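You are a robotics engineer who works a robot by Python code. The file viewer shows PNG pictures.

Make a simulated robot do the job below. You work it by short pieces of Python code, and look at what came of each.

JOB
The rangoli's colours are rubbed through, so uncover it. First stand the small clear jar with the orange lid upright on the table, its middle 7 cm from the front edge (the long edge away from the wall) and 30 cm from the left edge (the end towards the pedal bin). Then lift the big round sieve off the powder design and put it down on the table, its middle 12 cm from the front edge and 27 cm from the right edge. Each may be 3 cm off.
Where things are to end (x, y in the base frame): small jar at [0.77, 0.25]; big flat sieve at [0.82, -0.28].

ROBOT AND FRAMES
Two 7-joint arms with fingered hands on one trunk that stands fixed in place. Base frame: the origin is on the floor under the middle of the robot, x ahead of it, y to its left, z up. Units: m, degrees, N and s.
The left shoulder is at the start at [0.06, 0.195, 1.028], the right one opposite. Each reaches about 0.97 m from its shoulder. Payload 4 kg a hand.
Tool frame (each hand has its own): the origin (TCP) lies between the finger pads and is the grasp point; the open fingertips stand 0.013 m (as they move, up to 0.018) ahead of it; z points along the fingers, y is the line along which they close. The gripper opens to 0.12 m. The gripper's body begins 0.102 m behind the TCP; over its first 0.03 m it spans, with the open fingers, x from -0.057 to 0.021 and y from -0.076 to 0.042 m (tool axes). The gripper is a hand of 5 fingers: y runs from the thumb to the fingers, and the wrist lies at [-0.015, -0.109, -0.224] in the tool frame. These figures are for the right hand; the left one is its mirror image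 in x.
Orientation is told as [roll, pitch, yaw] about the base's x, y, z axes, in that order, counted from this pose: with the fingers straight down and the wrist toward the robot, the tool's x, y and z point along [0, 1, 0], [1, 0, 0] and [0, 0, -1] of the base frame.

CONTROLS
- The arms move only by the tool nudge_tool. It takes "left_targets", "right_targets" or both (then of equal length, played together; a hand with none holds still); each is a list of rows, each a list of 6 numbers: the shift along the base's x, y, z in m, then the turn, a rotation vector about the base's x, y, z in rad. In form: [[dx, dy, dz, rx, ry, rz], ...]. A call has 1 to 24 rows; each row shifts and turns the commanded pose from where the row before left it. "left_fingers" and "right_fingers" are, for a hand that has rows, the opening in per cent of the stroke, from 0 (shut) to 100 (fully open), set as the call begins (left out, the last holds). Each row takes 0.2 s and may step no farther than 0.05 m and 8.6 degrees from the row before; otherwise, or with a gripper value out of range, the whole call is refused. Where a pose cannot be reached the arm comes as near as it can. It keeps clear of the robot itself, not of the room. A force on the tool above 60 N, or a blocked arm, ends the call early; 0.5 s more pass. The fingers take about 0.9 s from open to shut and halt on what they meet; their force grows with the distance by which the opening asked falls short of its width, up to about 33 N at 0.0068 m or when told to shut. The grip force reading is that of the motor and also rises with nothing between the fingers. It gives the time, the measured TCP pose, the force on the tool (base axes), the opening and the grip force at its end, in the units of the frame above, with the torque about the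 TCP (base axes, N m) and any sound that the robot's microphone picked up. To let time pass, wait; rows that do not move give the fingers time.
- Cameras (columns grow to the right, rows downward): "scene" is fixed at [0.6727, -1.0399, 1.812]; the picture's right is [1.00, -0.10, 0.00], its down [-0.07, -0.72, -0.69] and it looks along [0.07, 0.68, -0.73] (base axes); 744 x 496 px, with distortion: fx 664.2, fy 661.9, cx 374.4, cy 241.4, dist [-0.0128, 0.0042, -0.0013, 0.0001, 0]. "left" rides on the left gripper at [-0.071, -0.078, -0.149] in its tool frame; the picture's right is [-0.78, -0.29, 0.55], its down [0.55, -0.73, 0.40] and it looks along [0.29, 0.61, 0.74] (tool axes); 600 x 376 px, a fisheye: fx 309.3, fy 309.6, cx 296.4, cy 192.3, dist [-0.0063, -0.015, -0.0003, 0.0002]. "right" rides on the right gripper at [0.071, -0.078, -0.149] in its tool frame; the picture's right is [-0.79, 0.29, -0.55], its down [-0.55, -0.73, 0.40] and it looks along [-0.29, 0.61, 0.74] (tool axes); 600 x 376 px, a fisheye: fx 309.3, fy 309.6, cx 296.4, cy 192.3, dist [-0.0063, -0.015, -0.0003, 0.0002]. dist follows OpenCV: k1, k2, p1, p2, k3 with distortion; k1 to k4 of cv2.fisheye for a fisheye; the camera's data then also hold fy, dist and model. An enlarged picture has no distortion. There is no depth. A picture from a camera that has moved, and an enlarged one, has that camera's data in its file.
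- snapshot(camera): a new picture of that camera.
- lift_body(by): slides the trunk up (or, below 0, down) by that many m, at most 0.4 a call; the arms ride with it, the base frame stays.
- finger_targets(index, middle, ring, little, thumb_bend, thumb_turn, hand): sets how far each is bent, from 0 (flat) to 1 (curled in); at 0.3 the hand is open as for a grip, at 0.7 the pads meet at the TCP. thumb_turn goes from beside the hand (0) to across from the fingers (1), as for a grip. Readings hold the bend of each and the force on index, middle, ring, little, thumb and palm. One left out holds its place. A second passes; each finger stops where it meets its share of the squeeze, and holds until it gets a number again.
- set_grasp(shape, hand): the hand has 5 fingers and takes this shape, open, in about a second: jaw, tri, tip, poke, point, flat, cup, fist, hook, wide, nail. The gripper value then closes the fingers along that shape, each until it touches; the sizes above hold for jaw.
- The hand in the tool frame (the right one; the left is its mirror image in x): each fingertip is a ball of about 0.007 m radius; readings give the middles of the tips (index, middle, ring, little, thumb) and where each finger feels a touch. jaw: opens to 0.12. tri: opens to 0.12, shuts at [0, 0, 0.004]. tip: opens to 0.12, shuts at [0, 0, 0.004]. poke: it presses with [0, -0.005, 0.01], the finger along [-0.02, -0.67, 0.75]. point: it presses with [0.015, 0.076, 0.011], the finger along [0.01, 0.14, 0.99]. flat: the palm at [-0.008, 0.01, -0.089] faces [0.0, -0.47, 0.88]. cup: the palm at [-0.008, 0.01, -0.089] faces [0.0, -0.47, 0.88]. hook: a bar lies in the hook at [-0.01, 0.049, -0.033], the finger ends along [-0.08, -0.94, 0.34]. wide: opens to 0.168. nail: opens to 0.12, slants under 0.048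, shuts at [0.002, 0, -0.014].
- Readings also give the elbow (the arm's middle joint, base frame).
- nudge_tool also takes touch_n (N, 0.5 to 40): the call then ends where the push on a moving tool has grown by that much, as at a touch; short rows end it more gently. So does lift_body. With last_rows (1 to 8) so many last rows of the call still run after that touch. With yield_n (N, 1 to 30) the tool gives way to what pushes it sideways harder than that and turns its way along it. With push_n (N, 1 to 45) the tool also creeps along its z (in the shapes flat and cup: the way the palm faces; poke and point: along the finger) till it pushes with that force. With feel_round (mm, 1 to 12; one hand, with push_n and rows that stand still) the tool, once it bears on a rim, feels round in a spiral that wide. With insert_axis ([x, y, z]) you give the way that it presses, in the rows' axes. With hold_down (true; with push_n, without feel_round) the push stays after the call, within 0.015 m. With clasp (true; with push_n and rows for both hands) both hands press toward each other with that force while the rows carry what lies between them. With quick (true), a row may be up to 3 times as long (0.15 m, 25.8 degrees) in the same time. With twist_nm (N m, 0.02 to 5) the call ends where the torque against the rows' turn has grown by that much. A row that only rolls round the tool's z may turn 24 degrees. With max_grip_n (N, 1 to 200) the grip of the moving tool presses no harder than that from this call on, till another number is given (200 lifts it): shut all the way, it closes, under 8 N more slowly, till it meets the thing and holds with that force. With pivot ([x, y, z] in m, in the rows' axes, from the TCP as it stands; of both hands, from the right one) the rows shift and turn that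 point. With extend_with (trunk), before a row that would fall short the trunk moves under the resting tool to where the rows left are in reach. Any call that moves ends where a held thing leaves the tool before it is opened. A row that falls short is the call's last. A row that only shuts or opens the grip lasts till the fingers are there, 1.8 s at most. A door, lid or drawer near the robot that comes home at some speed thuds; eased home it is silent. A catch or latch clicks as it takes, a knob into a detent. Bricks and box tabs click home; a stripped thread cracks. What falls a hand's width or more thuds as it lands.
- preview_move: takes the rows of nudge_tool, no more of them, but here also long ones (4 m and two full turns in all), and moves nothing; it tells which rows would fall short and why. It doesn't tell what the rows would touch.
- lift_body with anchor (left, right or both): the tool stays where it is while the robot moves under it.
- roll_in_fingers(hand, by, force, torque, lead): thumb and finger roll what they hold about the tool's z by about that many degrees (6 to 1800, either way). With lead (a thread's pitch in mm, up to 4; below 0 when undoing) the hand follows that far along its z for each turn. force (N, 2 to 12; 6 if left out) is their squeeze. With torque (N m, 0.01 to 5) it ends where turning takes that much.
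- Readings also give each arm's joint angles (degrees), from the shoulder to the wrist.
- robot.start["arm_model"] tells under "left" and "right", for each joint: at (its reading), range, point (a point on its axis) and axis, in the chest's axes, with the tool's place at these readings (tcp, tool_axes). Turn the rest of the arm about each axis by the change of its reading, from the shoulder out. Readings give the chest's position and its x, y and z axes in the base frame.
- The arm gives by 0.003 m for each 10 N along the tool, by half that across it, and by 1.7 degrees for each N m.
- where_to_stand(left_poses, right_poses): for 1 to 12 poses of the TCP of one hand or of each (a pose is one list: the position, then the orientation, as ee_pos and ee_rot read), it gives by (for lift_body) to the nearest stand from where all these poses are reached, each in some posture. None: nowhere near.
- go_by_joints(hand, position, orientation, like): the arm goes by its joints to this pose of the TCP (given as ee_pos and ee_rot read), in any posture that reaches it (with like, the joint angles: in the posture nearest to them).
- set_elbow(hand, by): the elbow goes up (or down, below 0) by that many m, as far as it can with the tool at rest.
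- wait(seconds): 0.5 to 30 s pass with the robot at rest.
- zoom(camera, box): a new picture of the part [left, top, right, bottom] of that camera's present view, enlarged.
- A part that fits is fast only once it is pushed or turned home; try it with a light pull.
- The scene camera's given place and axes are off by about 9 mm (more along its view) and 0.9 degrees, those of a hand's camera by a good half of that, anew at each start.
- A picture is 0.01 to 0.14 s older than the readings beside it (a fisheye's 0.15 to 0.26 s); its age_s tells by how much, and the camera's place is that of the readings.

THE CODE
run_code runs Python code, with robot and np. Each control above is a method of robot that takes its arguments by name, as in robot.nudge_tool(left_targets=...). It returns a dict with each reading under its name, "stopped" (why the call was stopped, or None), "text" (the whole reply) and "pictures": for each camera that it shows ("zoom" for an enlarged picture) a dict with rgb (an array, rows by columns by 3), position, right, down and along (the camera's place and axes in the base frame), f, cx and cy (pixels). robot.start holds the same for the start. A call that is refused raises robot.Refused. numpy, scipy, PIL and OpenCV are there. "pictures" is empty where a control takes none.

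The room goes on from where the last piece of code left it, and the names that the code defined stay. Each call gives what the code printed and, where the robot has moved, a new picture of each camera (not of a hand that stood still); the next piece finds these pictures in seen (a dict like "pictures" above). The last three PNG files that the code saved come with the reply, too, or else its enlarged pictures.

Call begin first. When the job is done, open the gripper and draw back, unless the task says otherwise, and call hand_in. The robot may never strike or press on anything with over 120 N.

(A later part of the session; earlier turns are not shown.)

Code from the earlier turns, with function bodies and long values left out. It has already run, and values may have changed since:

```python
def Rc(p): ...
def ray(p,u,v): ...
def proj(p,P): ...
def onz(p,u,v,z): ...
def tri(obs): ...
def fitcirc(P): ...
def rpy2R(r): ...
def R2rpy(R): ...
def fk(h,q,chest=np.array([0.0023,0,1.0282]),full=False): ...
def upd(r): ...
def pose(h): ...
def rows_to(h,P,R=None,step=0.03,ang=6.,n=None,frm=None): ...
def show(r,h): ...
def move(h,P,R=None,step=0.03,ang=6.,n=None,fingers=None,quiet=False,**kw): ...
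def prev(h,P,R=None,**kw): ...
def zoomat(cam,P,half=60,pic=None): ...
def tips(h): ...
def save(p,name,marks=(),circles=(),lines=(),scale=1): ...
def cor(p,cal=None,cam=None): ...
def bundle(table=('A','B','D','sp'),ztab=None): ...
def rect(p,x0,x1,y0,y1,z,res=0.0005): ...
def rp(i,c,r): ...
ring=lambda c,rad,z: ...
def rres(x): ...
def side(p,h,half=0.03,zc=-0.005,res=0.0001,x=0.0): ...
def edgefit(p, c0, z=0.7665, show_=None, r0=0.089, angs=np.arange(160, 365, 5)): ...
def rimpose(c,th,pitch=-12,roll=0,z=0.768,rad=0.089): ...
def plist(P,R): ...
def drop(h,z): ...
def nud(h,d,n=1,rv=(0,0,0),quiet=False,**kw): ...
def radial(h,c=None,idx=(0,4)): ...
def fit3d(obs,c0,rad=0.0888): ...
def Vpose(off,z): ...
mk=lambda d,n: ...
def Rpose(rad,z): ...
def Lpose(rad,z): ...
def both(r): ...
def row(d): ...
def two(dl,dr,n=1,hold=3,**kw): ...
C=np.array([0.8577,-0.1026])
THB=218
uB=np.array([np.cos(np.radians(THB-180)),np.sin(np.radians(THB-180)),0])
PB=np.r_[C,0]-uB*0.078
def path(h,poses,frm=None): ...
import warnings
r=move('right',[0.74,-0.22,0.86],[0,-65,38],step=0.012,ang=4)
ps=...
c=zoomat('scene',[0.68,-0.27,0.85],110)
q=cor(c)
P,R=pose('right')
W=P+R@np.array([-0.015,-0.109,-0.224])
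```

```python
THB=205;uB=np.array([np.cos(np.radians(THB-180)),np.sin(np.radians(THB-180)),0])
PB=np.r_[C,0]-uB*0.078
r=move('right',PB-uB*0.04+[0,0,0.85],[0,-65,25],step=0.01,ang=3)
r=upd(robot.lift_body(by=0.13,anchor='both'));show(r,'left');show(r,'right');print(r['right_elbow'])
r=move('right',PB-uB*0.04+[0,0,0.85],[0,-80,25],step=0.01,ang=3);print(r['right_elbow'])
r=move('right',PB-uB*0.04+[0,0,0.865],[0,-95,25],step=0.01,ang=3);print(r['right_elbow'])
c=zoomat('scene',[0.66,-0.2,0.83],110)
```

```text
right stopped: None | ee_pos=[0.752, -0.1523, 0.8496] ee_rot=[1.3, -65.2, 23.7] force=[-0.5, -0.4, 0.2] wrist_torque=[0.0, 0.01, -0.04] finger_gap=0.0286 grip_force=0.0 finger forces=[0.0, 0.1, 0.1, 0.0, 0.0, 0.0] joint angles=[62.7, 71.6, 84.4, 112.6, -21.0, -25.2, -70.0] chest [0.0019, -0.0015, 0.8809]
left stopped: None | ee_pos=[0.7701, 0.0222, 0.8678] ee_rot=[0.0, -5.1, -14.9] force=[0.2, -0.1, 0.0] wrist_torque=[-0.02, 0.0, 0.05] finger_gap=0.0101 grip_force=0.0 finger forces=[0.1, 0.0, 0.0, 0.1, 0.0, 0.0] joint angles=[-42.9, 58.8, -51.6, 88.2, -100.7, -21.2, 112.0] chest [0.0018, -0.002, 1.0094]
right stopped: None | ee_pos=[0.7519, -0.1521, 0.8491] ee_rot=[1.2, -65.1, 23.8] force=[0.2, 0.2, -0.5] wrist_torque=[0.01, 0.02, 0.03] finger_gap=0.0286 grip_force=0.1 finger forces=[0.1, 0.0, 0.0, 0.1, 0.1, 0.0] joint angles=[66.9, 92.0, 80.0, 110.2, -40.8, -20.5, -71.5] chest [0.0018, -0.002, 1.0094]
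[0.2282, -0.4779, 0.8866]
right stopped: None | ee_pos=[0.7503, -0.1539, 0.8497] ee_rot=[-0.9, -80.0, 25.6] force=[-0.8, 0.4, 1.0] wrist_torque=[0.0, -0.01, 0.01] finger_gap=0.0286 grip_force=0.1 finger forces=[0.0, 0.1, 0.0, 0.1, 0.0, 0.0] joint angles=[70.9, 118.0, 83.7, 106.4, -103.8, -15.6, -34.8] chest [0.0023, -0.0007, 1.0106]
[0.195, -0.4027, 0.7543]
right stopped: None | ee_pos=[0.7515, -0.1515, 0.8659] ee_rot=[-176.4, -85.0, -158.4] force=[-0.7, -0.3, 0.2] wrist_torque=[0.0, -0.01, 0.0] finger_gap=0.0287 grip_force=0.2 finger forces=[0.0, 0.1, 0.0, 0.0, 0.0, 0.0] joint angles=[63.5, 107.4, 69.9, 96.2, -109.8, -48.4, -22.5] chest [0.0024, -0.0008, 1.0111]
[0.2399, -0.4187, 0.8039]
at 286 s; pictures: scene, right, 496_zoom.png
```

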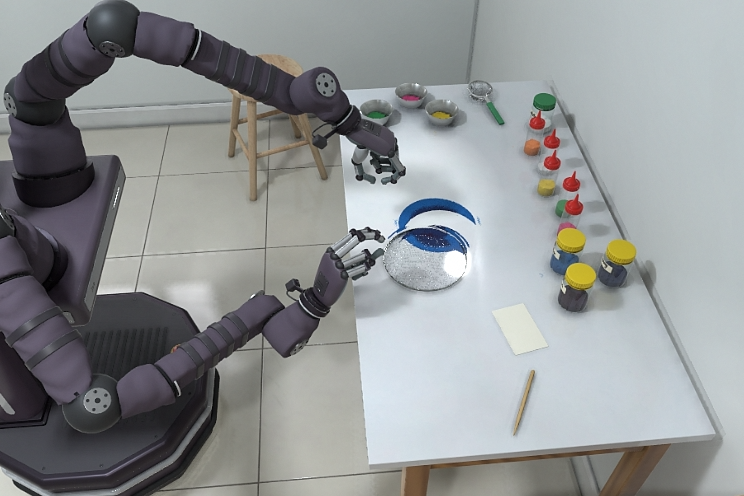

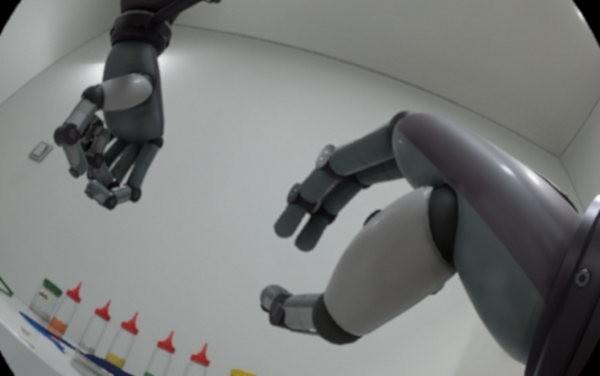

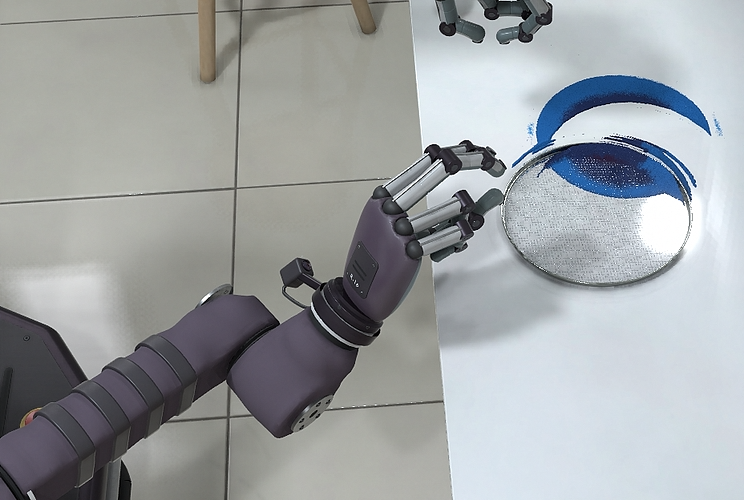

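```python
r=upd(robot.set_elbow(hand='right',by=0.15));show(r,'right');print(r['right_elbow'])
r=move('right',PB-uB*0.04+[0,0,0.85],[0,-80,25],step=0.01,ang=3);print(r['right_elbow'])
r=move('right',PB-uB*0.04+[0,0,0.83],[0,-65,25],step=0.01,ang=3);print(r['right_elbow'])
r=move('right',PB-uB*0.04+[0,0,0.85],[0,-88,25],step=0.01,ang=3);print(r['right_elbow'])
r=move('right',PB-uB*0.04+[0,0,0.82],[0,-65,25],step=0.01,ang=3);print(r['right_elbow'])
```

```text
right stopped: None | ee_pos=[0.7515, -0.1514, 0.8657] ee_rot=[-177.4, -84.8, -157.6] force=[-0.1, -0.1, 0.5] wrist_torque=[-0.01, -0.02, 0.01] finger_gap=0.0287 grip_force=0.2 finger forces=[0.0, 0.0, 0.0, 0.1, 0.0, 0.0] joint angles=[46.6, 81.3, 42.5, 96.4, -79.8, -79.4, -25.1] chest [0.0028, -0.0008, 1.0129]
[0.32, -0.4286, 0.9567]
right stopped: None | ee_pos=[0.7497, -0.1531, 0.8505] ee_rot=[-0.7, -79.8, 25.8] force=[0.7, 0.3, 0.2] wrist_torque=[0.0, -0.03, -0.02] finger_gap=0.0287 grip_force=0.1 finger forces=[0.0, 0.0, 0.0, 0.0, 0.0, 0.0] joint angles=[48.1, 72.1, 43.0, 106.0, -66.9, -67.2, -28.8] chest [0.0028, -0.0008, 1.0129]
[0.3093, -0.4488, 1.0085]
right stopped: None | ee_pos=[0.752, -0.151, 0.8289] ee_rot=[0.3, -65.2, 24.9] force=[-0.4, 0.3, 0.2] wrist_torque=[0.02, -0.03, -0.02] finger_gap=0.0287 grip_force=0.0 finger forces=[0.0, 0.1, 0.1, 0.0, 0.0, 0.1] joint angles=[46.1, 64.3, 43.2, 109.9, -52.4, -55.4, -31.5] chest [0.0027, -0.0008, 1.0129]
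[0.3065, -0.4451, 1.0602]
right stopped: None | ee_pos=[0.7503, -0.1538, 0.8485] ee_rot=[0.8, -87.7, 24.2] force=[-0.6, 0.7, 0.0] wrist_torque=[0.03, -0.04, 0.02] finger_gap=0.0287 grip_force=0.1 finger forces=[0.0, 0.0, 0.1, 0.0, 0.0, 0.1] joint angles=[47.5, 77.5, 41.8, 100.7, -74.4, -74.1, -26.4] chest [0.0028, -0.0008, 1.0129]
[0.315, -0.4399, 0.9766]
right stopped: None | ee_pos=[0.7502, -0.1524, 0.8207] ee_rot=[0.3, -65.4, 24.7] force=[0.1, -0.4, 0.3] wrist_torque=[0.03, 0.01, -0.02] finger_gap=0.0287 grip_force=0.1 finger forces=[0.0, 0.0, 0.1, 0.0, 0.0, 0.0] joint angles=[45.8, 65.1, 42.2, 109.3, -53.3, -56.1, -31.0] chest [0.0027, -0.0008, 1.0129]
[0.3076, -0.4433, 1.0505]
at 295 s; pictures: scene, right
```

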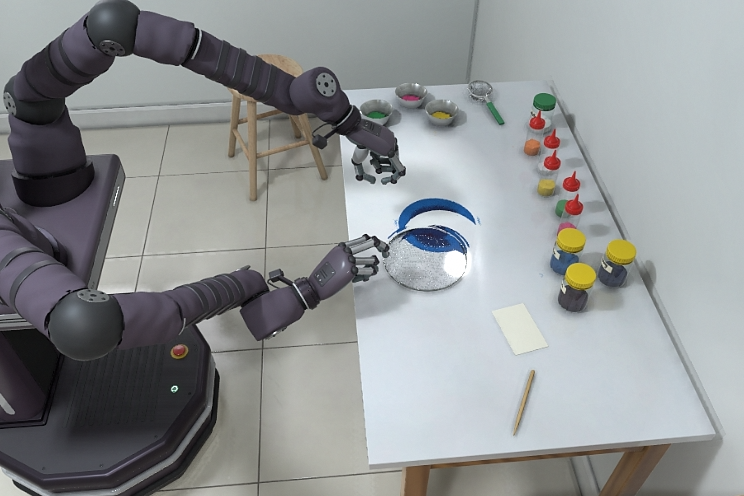

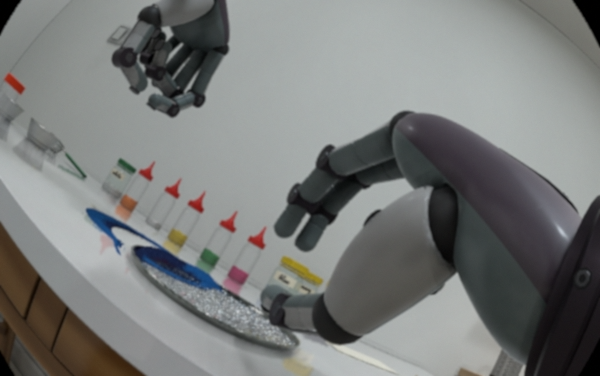

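```python
RB=rpy2R([0,-63,25])
r=move('right',np.r_[C,0]-uB*0.104+[0,0,0.80],RB,step=0.006,ang=2,touch_n=2)
r=nud('right',[0,0,-0.02],n=22,touch_n=1.5)
r=upd(robot.wait(seconds=0.8));show(r,'right');print(r['right_mean force'],r['right_fingertips'],radial('right',idx=(0,1,4)))
a=zoomat('left',tips('right')[4],60);b=zoomat('right',tips('right')[4]+[0,0,0.01],90);c=zoomat('scene',[0.70,-0.17,0.78],70)
```

```text
right stopped: None | ee_pos=[0.7641, -0.1457, 0.8018] ee_rot=[-0.6, -63.1, 25.6] force=[0.0, -0.4, -0.1] wrist_torque=[0.01, -0.03, -0.02] finger_gap=0.0287 grip_force=0.0 finger forces=[0.0, 0.1, 0.0, 0.0, 0.0, 0.1] joint angles=[43.6, 67.1, 41.1, 105.7, -52.5, -53.9, -31.1] chest [0.0028, -0.0008, 1.0129]
right stopped: stopped in row 15 (right hand): the force on the tool changed by as much as was asked; the commanded pose now lies on the row's line, as far along as the tool got | ee_pos=[0.7628, -0.1459, 0.7909] ee_rot=[-0.6, -63.1, 25.6] force=[-0.1, 0.6, 0.9] wrist_torque=[0.01, 0.02, -0.01] finger_gap=0.0291 grip_force=0.1 finger forces=[0.0, 0.0, 0.0, 0.1, 1.2, 0.0] joint angles=[43.5, 68.3, 40.3, 104.9, -53.4, -54.3, -31.0] chest [0.0028, -0.0008, 1.0128]
    right_touch [None, None, None, None, [0.0007, -0.0431, -0.016]]
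right stopped: None | ee_pos=[0.7627, -0.1459, 0.7911] ee_rot=[-0.6, -63.1, 25.6] force=[0.2, 0.4, 2.7] wrist_torque=[-0.04, 0.04, -0.01] finger_gap=0.0297 grip_force=0.1 finger forces=[0.0, 0.0, 0.0, 0.0, 2.2, 0.0] joint angles=[43.5, 68.3, 40.3, 104.9, -53.5, -54.3, -31.0] chest [0.0027, -0.0007, 1.0129]
    right_touch [None, None, None, None, [0.0001, -0.0432, -0.0161]]
[0.33, 0.1, 1.6] [[0.0081, 0.0218, 0.0051], [-0.0089, 0.0223, 0.0053], [-0.0237, -0.0095, -0.0661], [-0.037, -0.0112, -0.0734], [0.0, -0.0228, 0.0044]] [[0.0905 0.8082]
 [0.0899 0.8086]
 [0.1108 0.7688]]
at 301 s; pictures: scene, right, 508_zoom.png, 510_zoom.png, 512_zoom.png
```

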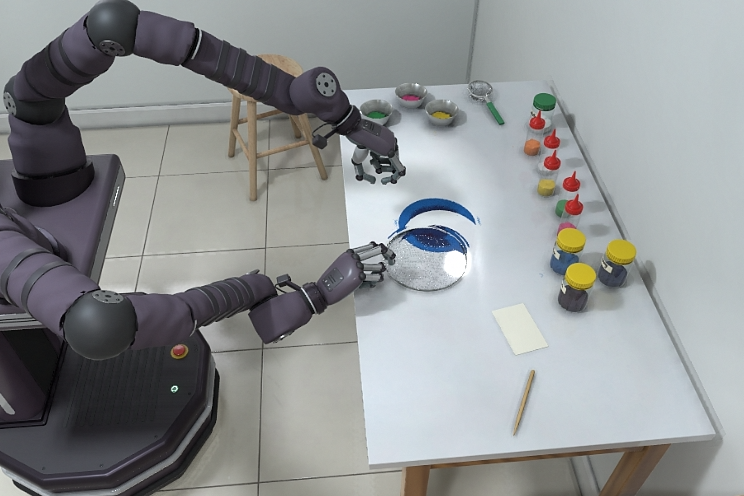

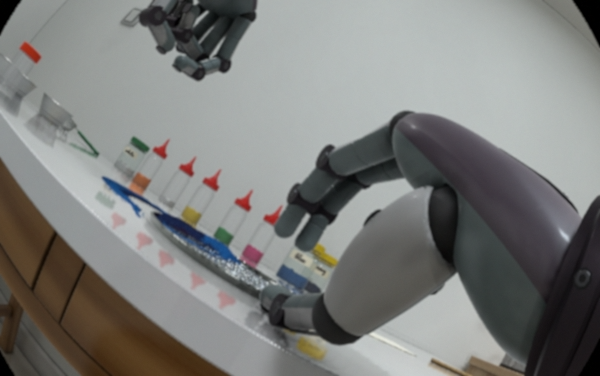

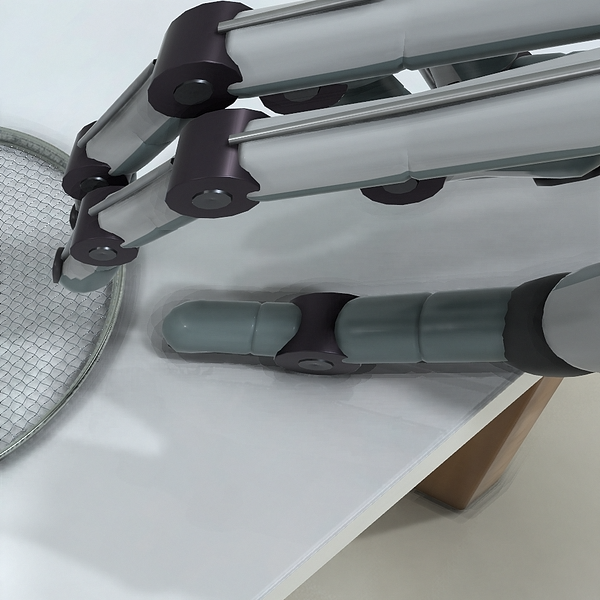

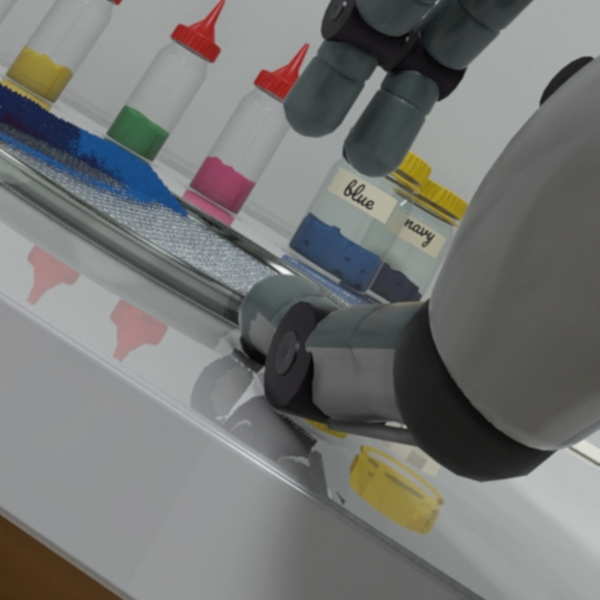

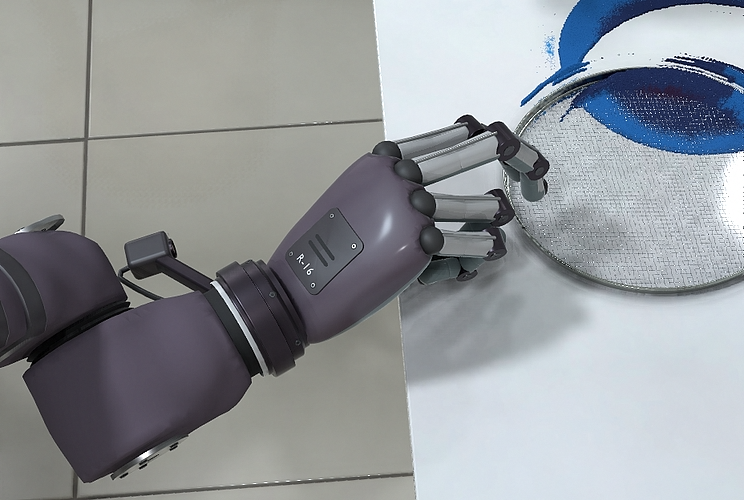

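```python
r=nud('right',[0,0,0.002],n=2,quiet=True)
THA=153;uA=np.array([np.cos(np.radians(THA-180)),np.sin(np.radians(THA-180)),0])
RA=rpy2R([0,-7,THA-180+8]);pin=np.array([-0.002,-0.0015,-0.008])
def Apose(z,rad=0.089): return np.r_[C,z]-uA*rad-RA@pin
print(prev('left',Apose(0.762),RA))
r=move('left',Apose(0.82),RA,step=0.01,ang=3)
r=move('left',Apose(0.777),RA,step=0.005,touch_n=2);print(radial('left'),r['left_fingertips'])
a=zoomat('left',np.r_[C,0.77]-uA*0.089,50);b=zoomat('right',np.r_[C,0.772]-uA*0.089,45)
print(edgefit(cor(zoomat('left',np.r_[C,0.765],150)),C,z=0.7645,angs=np.r_[170:190:4,225:345:5]))
for p,n in((a,'a.png'),(b,'b.png')):
    T=tips('left')[[0,4]];M=T.copy();M[:,2]=0.767
    save(cor(p),n,lines=[ring(C,0.0888,0.767)],marks=M,circles=[(x,0.007) for x in T])
```

```text
every row is in reach
left fingertips at the last pose, as now bent (base frame): [[0.79, -0.067, 0.769], [0.769, -0.049, 0.809], [0.771, -0.033, 0.819], [0.774, -0.02, 0.825], [0.766, -0.059, 0.767]]
left stopped: None | ee_pos=[0.7801, -0.0617, 0.8127] ee_rot=[-0.1, -7.0, -18.8] force=[0.0, 0.2, 0.1] wrist_torque=[0.01, 0.03, 0.02] finger_gap=0.0101 grip_force=0.0 finger forces=[0.0, 0.0, 0.1, 0.1, 0.1, 0.0] joint angles=[-40.6, 66.4, -40.7, 81.9, -89.6, -13.2, 101.7] chest [0.0029, -0.001, 1.0129]
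left stopped: None | ee_pos=[0.7814, -0.0612, 0.7682] ee_rot=[-0.1, -7.1, -18.8] force=[0.6, 0.3, -0.5] wrist_torque=[-0.02, -0.05, 0.01] finger_gap=0.0101 grip_force=0.2 finger forces=[0.1, 0.1, 0.0, 0.0, 0.1, 0.0] joint angles=[-40.2, 71.4, -39.6, 81.1, -71.3, -12.4, 85.9] chest [0.0029, -0.001, 1.0129]
[[0.0756 0.7822]
 [0.1017 0.7806]] [[-0.0022, 0.0126, -0.0125], [0.0087, -0.0078, -0.0553], [0.0241, -0.0098, -0.0649], [0.037, -0.0108, -0.0734], [-0.002, -0.0137, -0.0142]]
(array([ 0.8556, -0.1051]), np.float64(0.08583465925199249), np.float64(0.0025539755884751185))
at 307 s; pictures: scene, left, a.png, b.png
```

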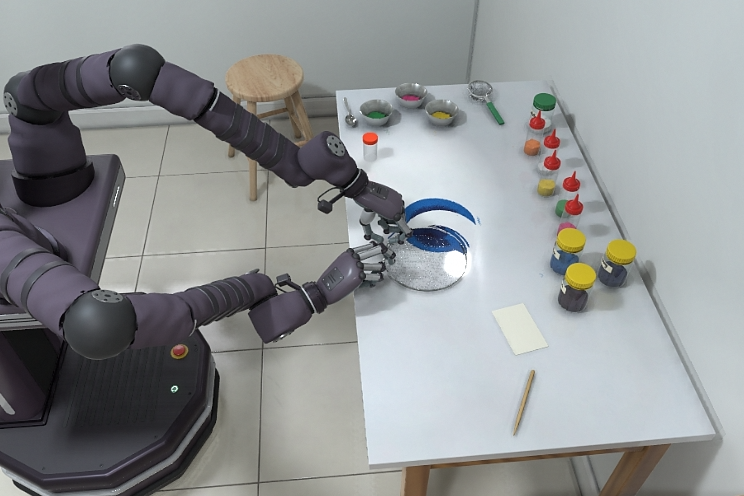

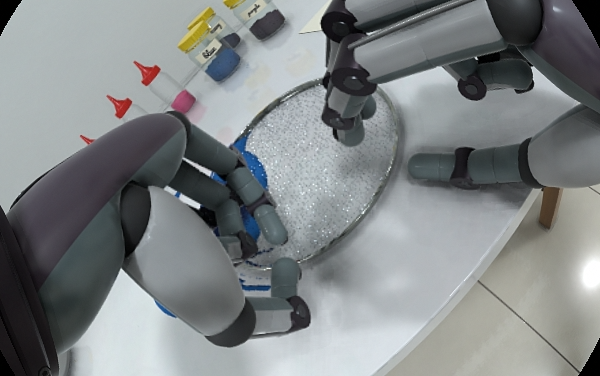

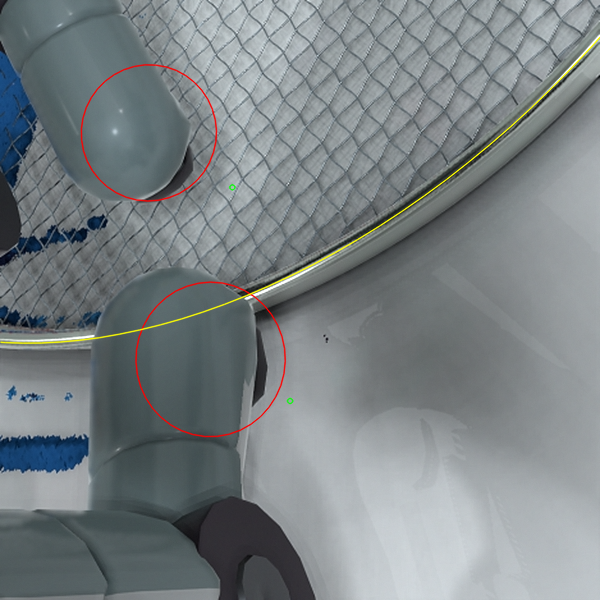

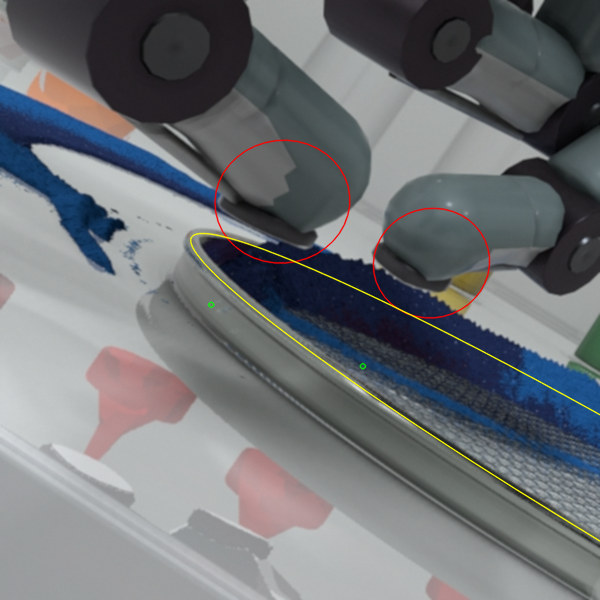

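```python
r=nud('left',uA*0.0005+[0,0,-0.006],n=3,touch_n=2,quiet=True)
r=nud('left',[0,0,-0.014],n=18,touch_n=2)
r=upd(robot.wait(seconds=0.8));show(r,'left');print(r['left_mean force'],r['left_fingertips'],radial('left'))
a=zoomat('left',np.r_[C,0.768]-uA*0.089,50);b=zoomat('right',np.r_[C,0.768]-uA*0.089,45)
```

```text
left stopped: stopped in row 15 (left hand): the force on the tool changed by as much as was asked; the commanded pose now lies on the row's line, as far along as the tool got | ee_pos=[0.782, -0.061, 0.7546] ee_rot=[-0.1, -7.0, -18.8] force=[0.6, 0.3, 1.6] wrist_torque=[0.01, 0.02, -0.01] finger_gap=0.0102 grip_force=0.0 finger forces=[0.0, 0.1, 0.0, 0.1, 1.2, 0.0] joint angles=[-40.1, 73.6, -40.0, 80.0, -68.0, -12.8, 83.9] chest [0.0028, -0.001, 1.0129]
    left_touch [None, None, None, None, [-0.0011, -0.0147, -0.0067]]
left stopped: None | ee_pos=[0.7819, -0.0609, 0.7546] ee_rot=[-0.1, -7.0, -18.8] force=[0.8, -0.8, 0.6] wrist_torque=[-0.01, 0.0, -0.01] finger_gap=0.0102 grip_force=0.1 finger forces=[0.0, 0.1, 0.0, 0.1, 1.1, 0.1] joint angles=[-40.1, 73.6, -40.0, 80.0, -68.0, -12.8, 83.9] chest [0.0028, -0.001, 1.0129]
    left_touch [None, None, None, None, [-0.0003, -0.015, -0.0071]]
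[0.25, -0.37, 1.13] [[-0.0022, 0.0126, -0.0125], [0.0087, -0.0078, -0.0553], [0.0241, -0.0098, -0.0649], [0.037, -0.0108, -0.0734], [-0.002, -0.0137, -0.0142]] [[0.0753 0.7685]
 [0.1014 0.767 ]]
at 312 s; pictures: scene, left, 529_zoom.png, 531_zoom.png
```

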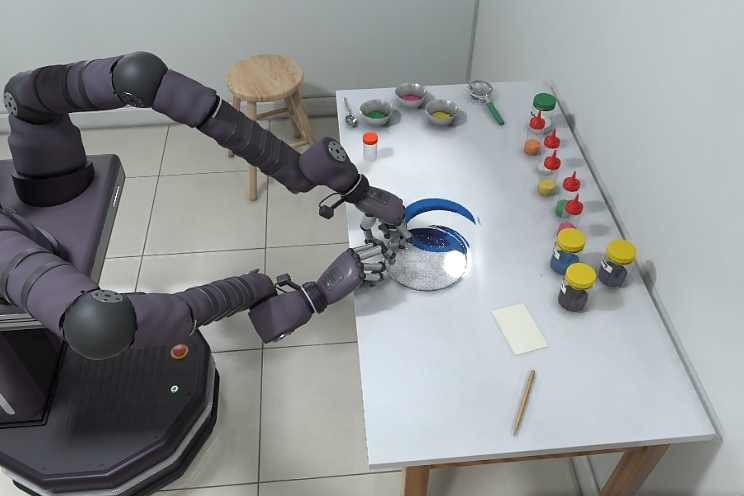

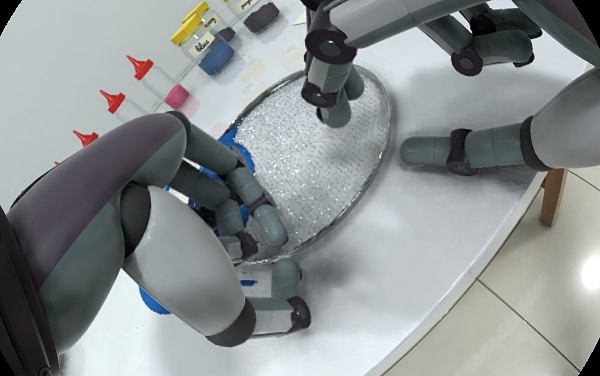

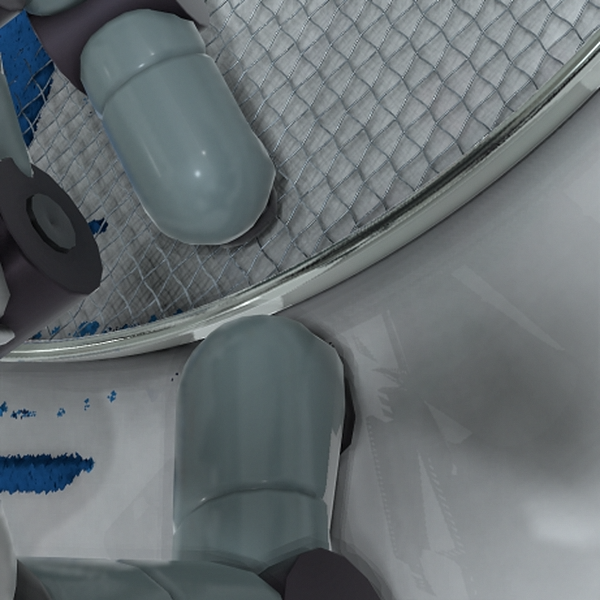

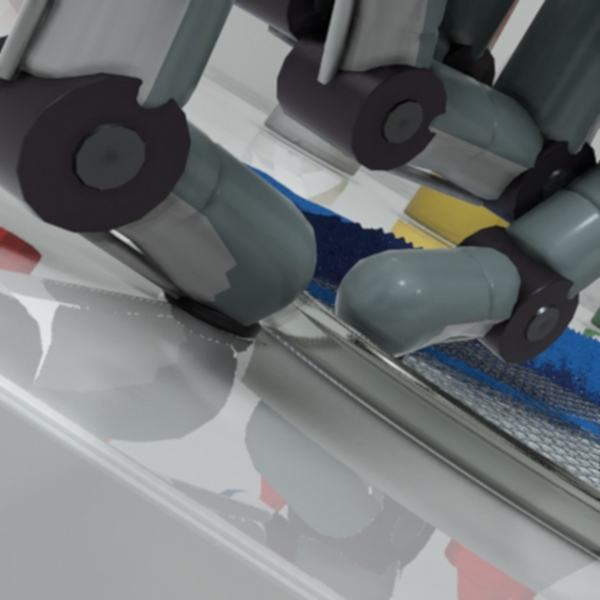

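```python
r=nud('left',[0,0,0],n=3,push_n=3);print(r.get('left_mean force'),radial('left'))
r=nud('left',[0,0,0],n=5,left_fingers=0,max_grip_n=6,push_n=3);print(r['left_fingertips'],r.get('left_mean force'),radial('left'))
a=zoomat('left',np.r_[C,0.768]-uA*0.089,50);b=zoomat('right',np.r_[C,0.768]-uA*0.089,45)
```

```text
left stopped: None | ee_pos=[0.7814, -0.06, 0.7546] ee_rot=[-0.1, -7.0, -18.8] force=[-0.6, 0.9, 3.3] wrist_torque=[0.04, 0.04, -0.01] finger_gap=0.0102 grip_force=0.1 finger forces=[0.0, 0.1, 0.2, 0.1, 3.9, 0.1] joint angles=[-40.3, 73.7, -40.2, 80.1, -67.5, -12.9, 83.6] chest [0.0027, -0.001, 1.0129]
    left_touch [None, None, None, None, [0.0005, -0.0156, -0.0068]]
[0.48, -0.42, 2.05] [[0.0762 0.7685]
 [0.1022 0.767 ]]
left stopped: None | ee_pos=[0.7816, -0.0603, 0.7545] ee_rot=[-0.1, -7.1, -18.8] force=[-1.1, -1.6, 3.7] wrist_torque=[-0.01, -0.01, -0.03] finger_gap=0.0005 grip_force=4.4 finger forces=[4.7, 0.0, 0.1, 0.0, 5.4, 0.1] joint angles=[-40.3, 73.8, -40.3, 80.1, -67.2, -13.0, 83.4] chest [0.0025, -0.001, 1.0129]
    left_touch [[0.0014, -0.0004, -0.0076], None, None, None, [-0.002, -0.0041, -0.01]]
[[-0.0019, 0.0053, -0.0126], [0.0077, -0.0056, -0.0671], [0.0242, -0.0076, -0.0756], [0.0376, -0.0082, -0.0822], [-0.0014, -0.0107, -0.0152]] [-0.23, -0.4, 2.48] [[0.0831 0.7677]
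 [0.0992 0.7683]]
at 315 s; pictures: scene, left, 536_zoom.png, 538_zoom.png
```

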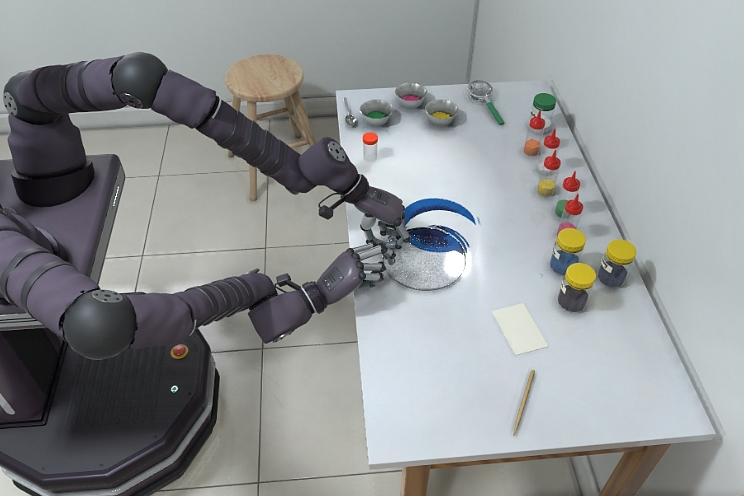

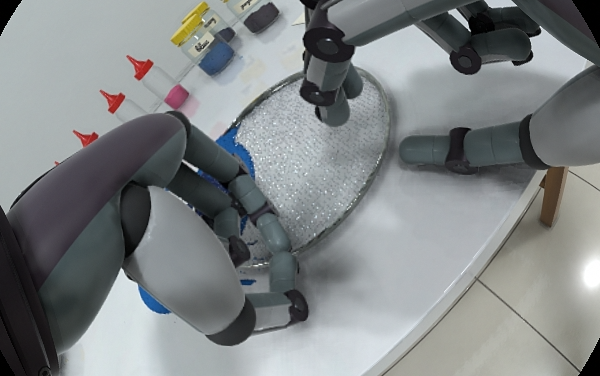

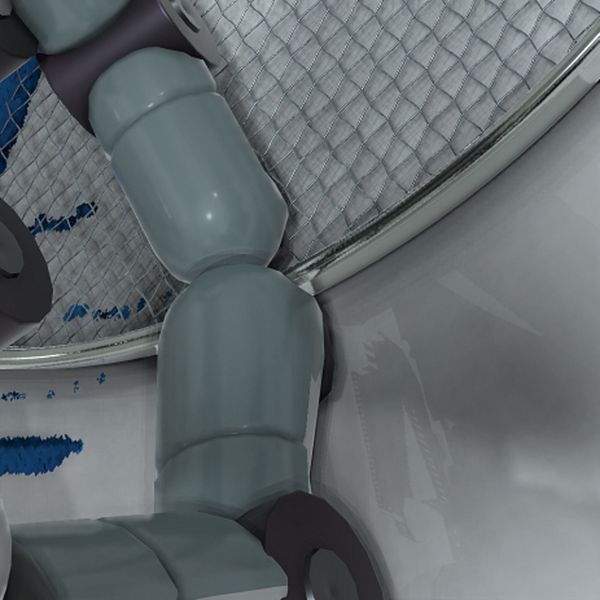

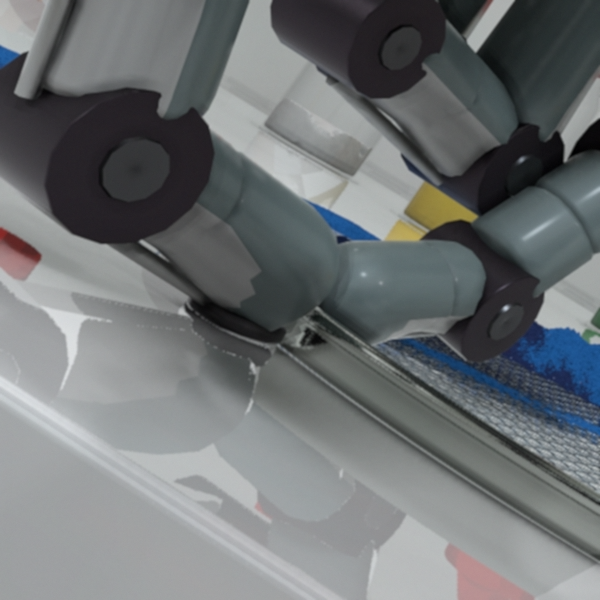

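```python
r=nud('left',[0,0,0],n=3,left_fingers=0,max_grip_n=11);print(r['left_fingertips'])
kA=np.array([-uA[1],uA[0],0]);hingeA=np.r_[C,0.761]+uA*0.089
def tiltA(deg,n):
    piv=hingeA-pose('left')[0]
    return upd(robot.nudge_tool(left_targets=[[0,0,0,*map(float,kA*np.radians(deg)/n)]]*n,pivot=[float(x) for x in piv]))
r=tiltA(3,4);show(r,'left')
if not r['stopped'] and r['left_finger forces'][4]>3:
    r=tiltA(6,6);show(r,'left')
print(radial('left'))
a=zoomat('left',np.r_[C,0.78]-uB*0.07,100);b=zoomat('right',np.r_[C,0.78]-uB*0.08+[0,0.03,0],100);c=zoomat('scene',[0.84,-0.09,0.77],60)
```

```text
left stopped: None | ee_pos=[0.7816, -0.0602, 0.7545] ee_rot=[-0.1, -7.1, -18.8] force=[-1.5, 0.4, 3.3] wrist_torque=[-0.01, 0.0, 0.01] finger_gap=0.0005 grip_force=4.8 finger forces=[4.5, 0.0, 0.0, 0.0, 5.5, 0.0] joint angles=[-40.3, 73.8, -40.3, 80.1, -67.2, -13.0, 83.4] chest [0.0025, -0.001, 1.0129]
    left_touch [[0.002, 0.0003, -0.0083], None, None, None, [-0.0015, -0.0039, -0.0106]]
[[-0.0019, 0.0053, -0.0126], [0.008, -0.0063, -0.065], [0.0239, -0.009, -0.0728], [0.0374, -0.0089, -0.0785], [-0.0014, -0.0107, -0.0152]]
left stopped: None | ee_pos=[0.7817, -0.0622, 0.7621] ee_rot=[0.5, -4.2, -18.9] force=[-0.7, 0.6, 0.4] wrist_torque=[0.01, 0.02, 0.04] finger_gap=0.0002 grip_force=11.3 finger forces=[7.6, 0.0, 0.1, 0.0, 7.8, 0.0] joint angles=[-36.5, 71.0, -37.8, 77.7, -95.5, -12.1, 106.4] chest [0.0029, -0.001, 1.0129]
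    left_touch [[-0.0014, -0.0014, -0.0076], None, None, None, [0.0003, -0.0041, -0.0086]]
left stopped: None | ee_pos=[0.7819, -0.0621, 0.7799] ee_rot=[1.2, 2.0, -18.9] force=[-0.2, -0.2, 0.0] wrist_torque=[0.0, -0.02, 0.01] finger_gap=0.0002 grip_force=10.3 finger forces=[10.0, 0.1, 0.0, 0.0, 10.6, 0.0] joint angles=[-40.9, 77.5, -55.6, 68.6, -110.4, -30.2, 132.6] chest [0.0029, -0.001, 1.0129]
    left_touch [[0.0001, -0.0008, -0.0079], None, None, None, [0.0013, -0.0044, -0.0064]]
[[0.0807 0.7926]
 [0.0937 0.7936]]
at 319 s; pictures: scene, left, 544_zoom.png, 546_zoom.png, 548_zoom.png
```

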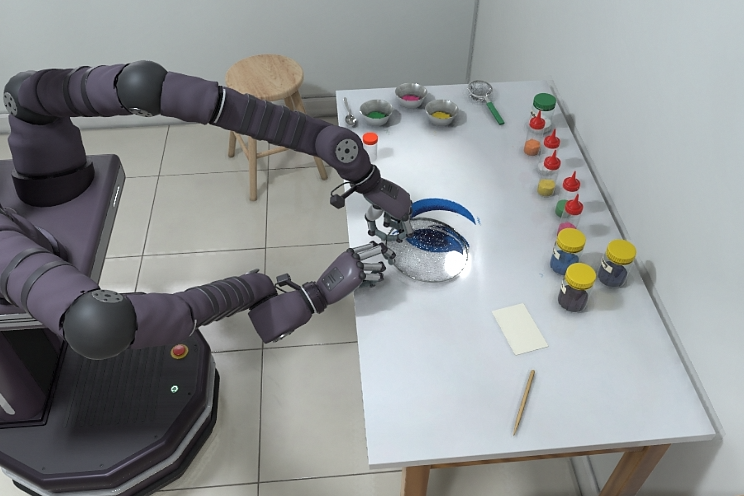

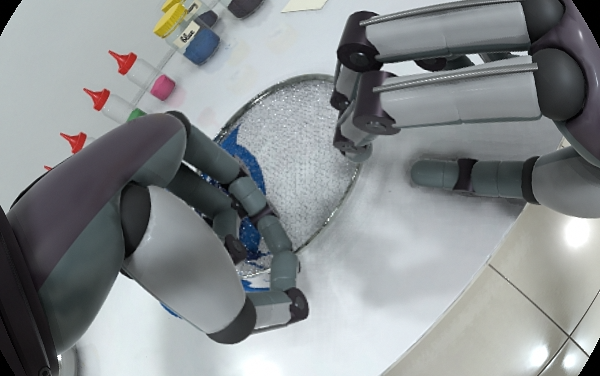

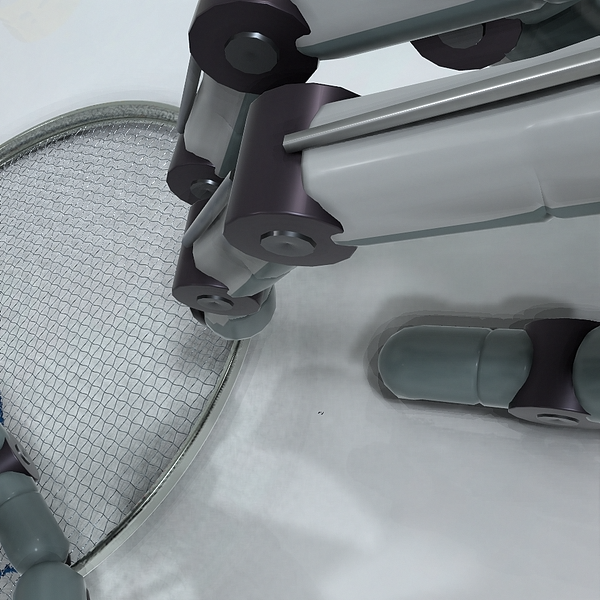

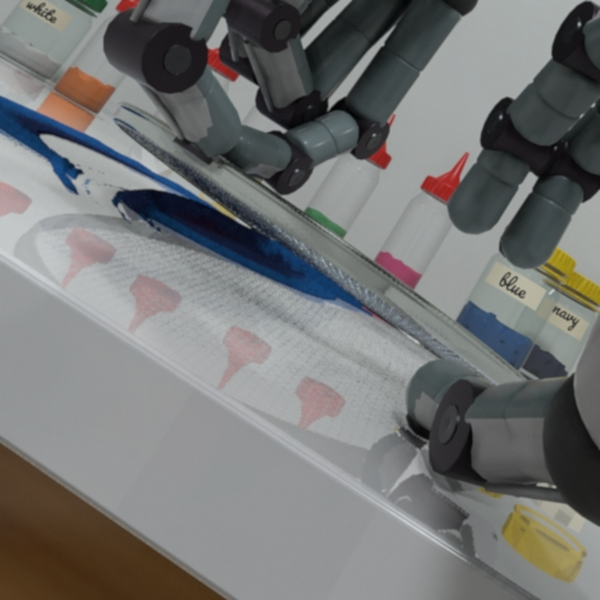

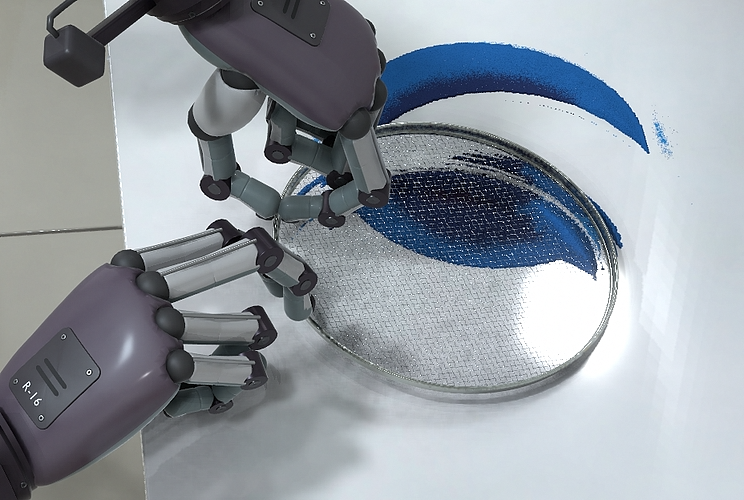

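```python
x=fit3d([(c,[(385,126),(420,124),(470,129),(520,147),(570,185),(604,230),(616,270),(609,310),(579,351),(530,379),(470,388),(410,379),(360,355),(320,319),(280,205),(300,170)]),
(a,[(0,153),(50,121),(110,104),(170,105),(240,345),(215,410),(180,462),(130,525),(85,567)]),
(b,[(260,192),(330,240),(400,287),(470,336),(520,370)])],[0.86,-0.09,0.78])
def rimat(x,th,rad=0.0888):
    d=np.array([np.cos(np.radians(th)),np.sin(np.radians(th))]);s=-(x[3]*d[0]+x[4]*d[1]);v=np.r_[d,s];return x[:3]+rad*v/np.linalg.norm(v)
for th in (150,170,190,200,210,220,330): print(th,rimat(x,th))
print(tips('right')[[0,1,4]]);print(tips('left')[[0,4]])
```

```text
centre [ 0.8648 -0.0853  0.7772] slope dz/dx,dz/dy (deg) [-6.4808  2.2288] rms 0.0009513458184561254
rim z at 30/120/210/300: [np.float64(0.7702), np.float64(0.7852), np.float64(0.7841), np.float64(0.7692)]
150 [ 0.7884 -0.0412  0.7875]
170 [ 0.7779 -0.07    0.7876]
190 [ 0.7778 -0.1007  0.7864]
200 [ 0.7817 -0.1156  0.7854]
210 [ 0.7881 -0.1296  0.7841]
220 [ 0.7969 -0.1423  0.7826]
330 [ 0.9412 -0.1294  0.7668]
[[ 0.7739 -0.1311  0.8095]
 [ 0.7815 -0.1463  0.8099]
 [ 0.758  -0.1476  0.7692]]
[[ 0.7856 -0.0664  0.7926]
 [ 0.7732 -0.062   0.7936]]
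at 319 s; pictures: none, as the robot has not moved
```

```python
C=x[:2].copy();uA=np.array([np.cos(np.radians(-16)),np.sin(np.radians(-16)),0]);kA=np.array([-uA[1],uA[0],0]);hingeA=np.r_[C,0.761]+uA*0.089
r=tiltA(3.5,4);show(r,'left')
if not r['stopped'] and r['left_finger forces'][4]>3:
    r=nud('right',uB*0.022+[-0.001,0.002,-0.0005],n=4,touch_n=2)
print(radial('right',idx=(0,1,4)))
a=zoomat('left',np.r_[C,0.785]-uB*0.08,100);b=zoomat('right',tips('right')[4]+[0,0,0.015],80);c=zoomat('scene',[0.84,-0.09,0.77],60)
```

```text
left stopped: None | ee_pos=[0.7836, -0.063, 0.7922] ee_rot=[1.0, 5.5, -18.9] force=[-0.6, -0.3, -0.7] wrist_torque=[-0.01, -0.01, 0.02] finger_gap=0.0002 grip_force=11.1 finger forces=[10.1, 0.1, 0.1, 0.0, 10.5, 0.1] joint angles=[-39.9, 80.0, -61.3, 61.4, -114.6, -39.1, 140.9] chest [0.003, -0.001, 1.0129]
    left_touch [[0.0006, -0.0014, -0.0075], None, None, None, [0.0002, -0.0036, -0.0066]]
right stopped: None | ee_pos=[0.7819, -0.1359, 0.7932] ee_rot=[-0.3, -63.0, 25.4] force=[0.5, -0.3, -0.3] wrist_torque=[-0.01, -0.03, -0.02] finger_gap=0.0291 grip_force=0.0 finger forces=[0.0, 0.1, 0.0, 0.0, 0.1, 0.0] joint angles=[41.1, 69.6, 40.7, 101.4, -52.5, -52.9, -30.6] chest [0.003, -0.001, 1.0129]
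    left_touch [[0.0004, -0.0012, -0.0085], None, None, None, [0.0002, -0.0044, -0.0067]]
[[0.0821 0.8103]
 [0.0839 0.8107]
 [0.1041 0.77  ]]
at 322 s; pictures: scene, right, left, 553_zoom.png, 555_zoom.png, 557_zoom.png
```

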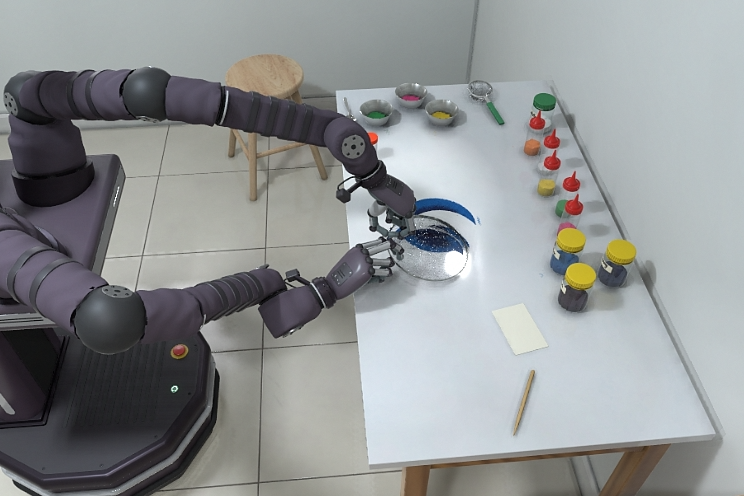

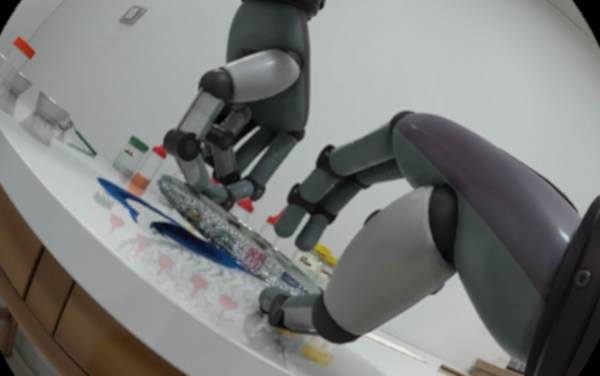

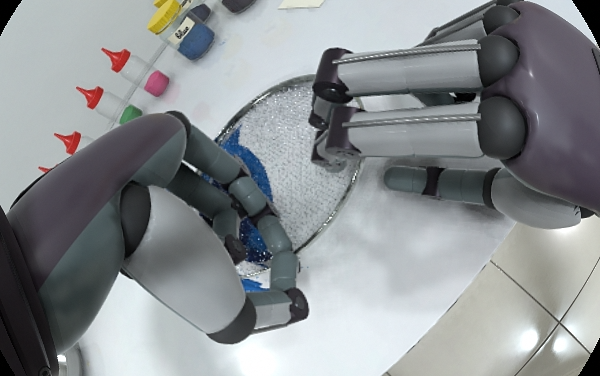

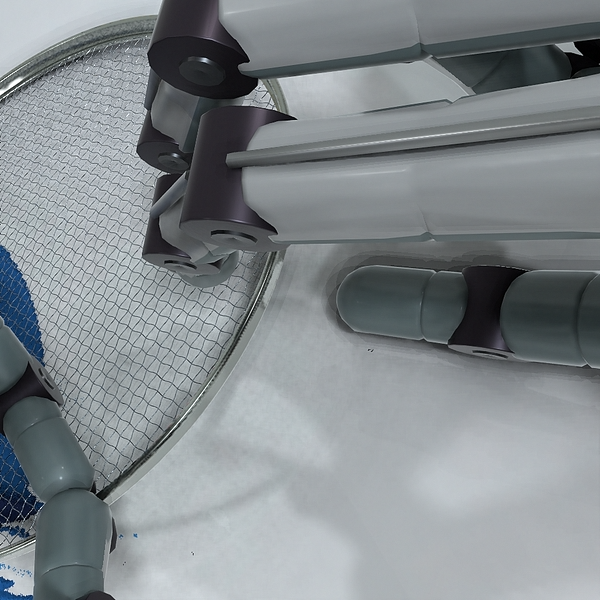

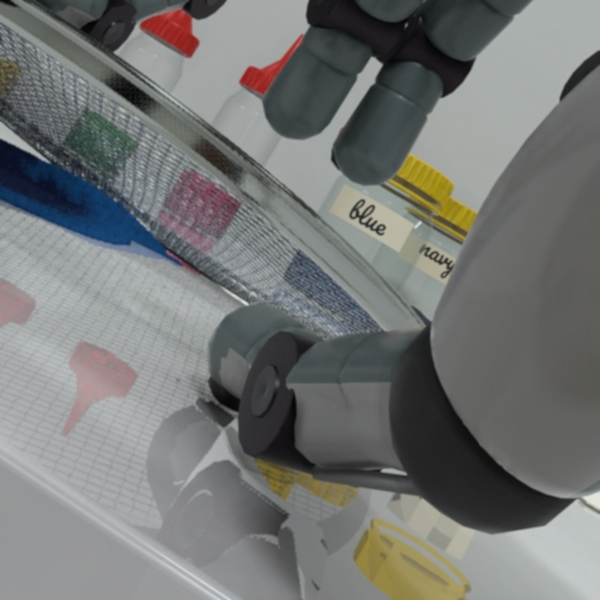

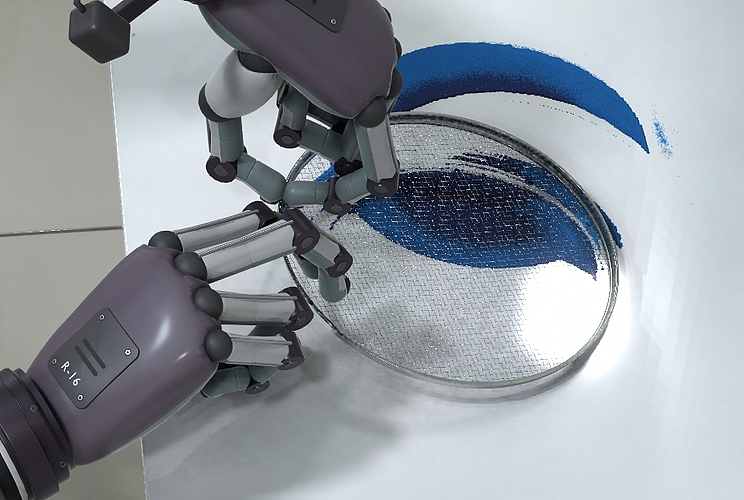

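```python
piv=tips('right')[4]-pose('right')[0]
r=upd(robot.nudge_tool(right_targets=[[*map(float,uB*0.021/5),*map(float,uB*np.radians(6)/5)]]*5,pivot=[float(v) for v in piv],touch_n=2));show(r,'right')
if not r['stopped']:
    r=upd(robot.nudge_tool(right_targets=[[0]*6]+[[0,0,-0.001,0,0,0]]*4,right_fingers=15,max_grip_n=6));show(r,'right')
print(radial('right',idx=(0,1,4)));print(r['left_finger forces'])
a=zoomat('left',np.r_[C,0.785]-uB*0.08,100);b=zoomat('right',tips('right')[4]+[0,0,0.012],70);c=zoomat('scene',[0.82,-0.11,0.78],45)
```

```text
right stopped: None | ee_pos=[0.8026, -0.1279, 0.7918] ee_rot=[13.0, -62.6, 13.6] force=[-0.2, -0.4, -0.4] wrist_torque=[0.0, 0.01, 0.01] finger_gap=0.0287 grip_force=0.0 finger forces=[0.0, 0.0, 0.0, 0.0, 0.1, 0.1] joint angles=[39.7, 72.4, 42.2, 96.3, -52.3, -50.5, -24.8] chest [0.0031, -0.001, 1.0129]
    left_touch [[0.0005, -0.001, -0.0081], None, None, None, [-0.0001, -0.004, -0.0068]]
right stopped: None | ee_pos=[0.8035, -0.1263, 0.7887] ee_rot=[12.9, -62.6, 13.6] force=[-0.4, -1.0, 0.3] wrist_torque=[-0.01, 0.0, 0.0] finger_gap=0.0168 grip_force=0.1 finger forces=[0.1, 0.0, 0.1, 0.0, 0.0, 0.0] joint angles=[39.7, 72.8, 42.0, 96.0, -52.6, -50.7, -24.7] chest [0.0031, -0.001, 1.0129]
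    left_touch [[0.0001, -0.0011, -0.0075], None, None, None, [0.0005, -0.0036, -0.0073]]
[[0.0613 0.8019]
 [0.0645 0.799 ]
 [0.0781 0.7718]]
[10.0, 0.0, 0.0, 0.1, 10.4, 0.0]
at 325 s; pictures: scene, right, 562_zoom.png, 564_zoom.png, 566_zoom.png
```

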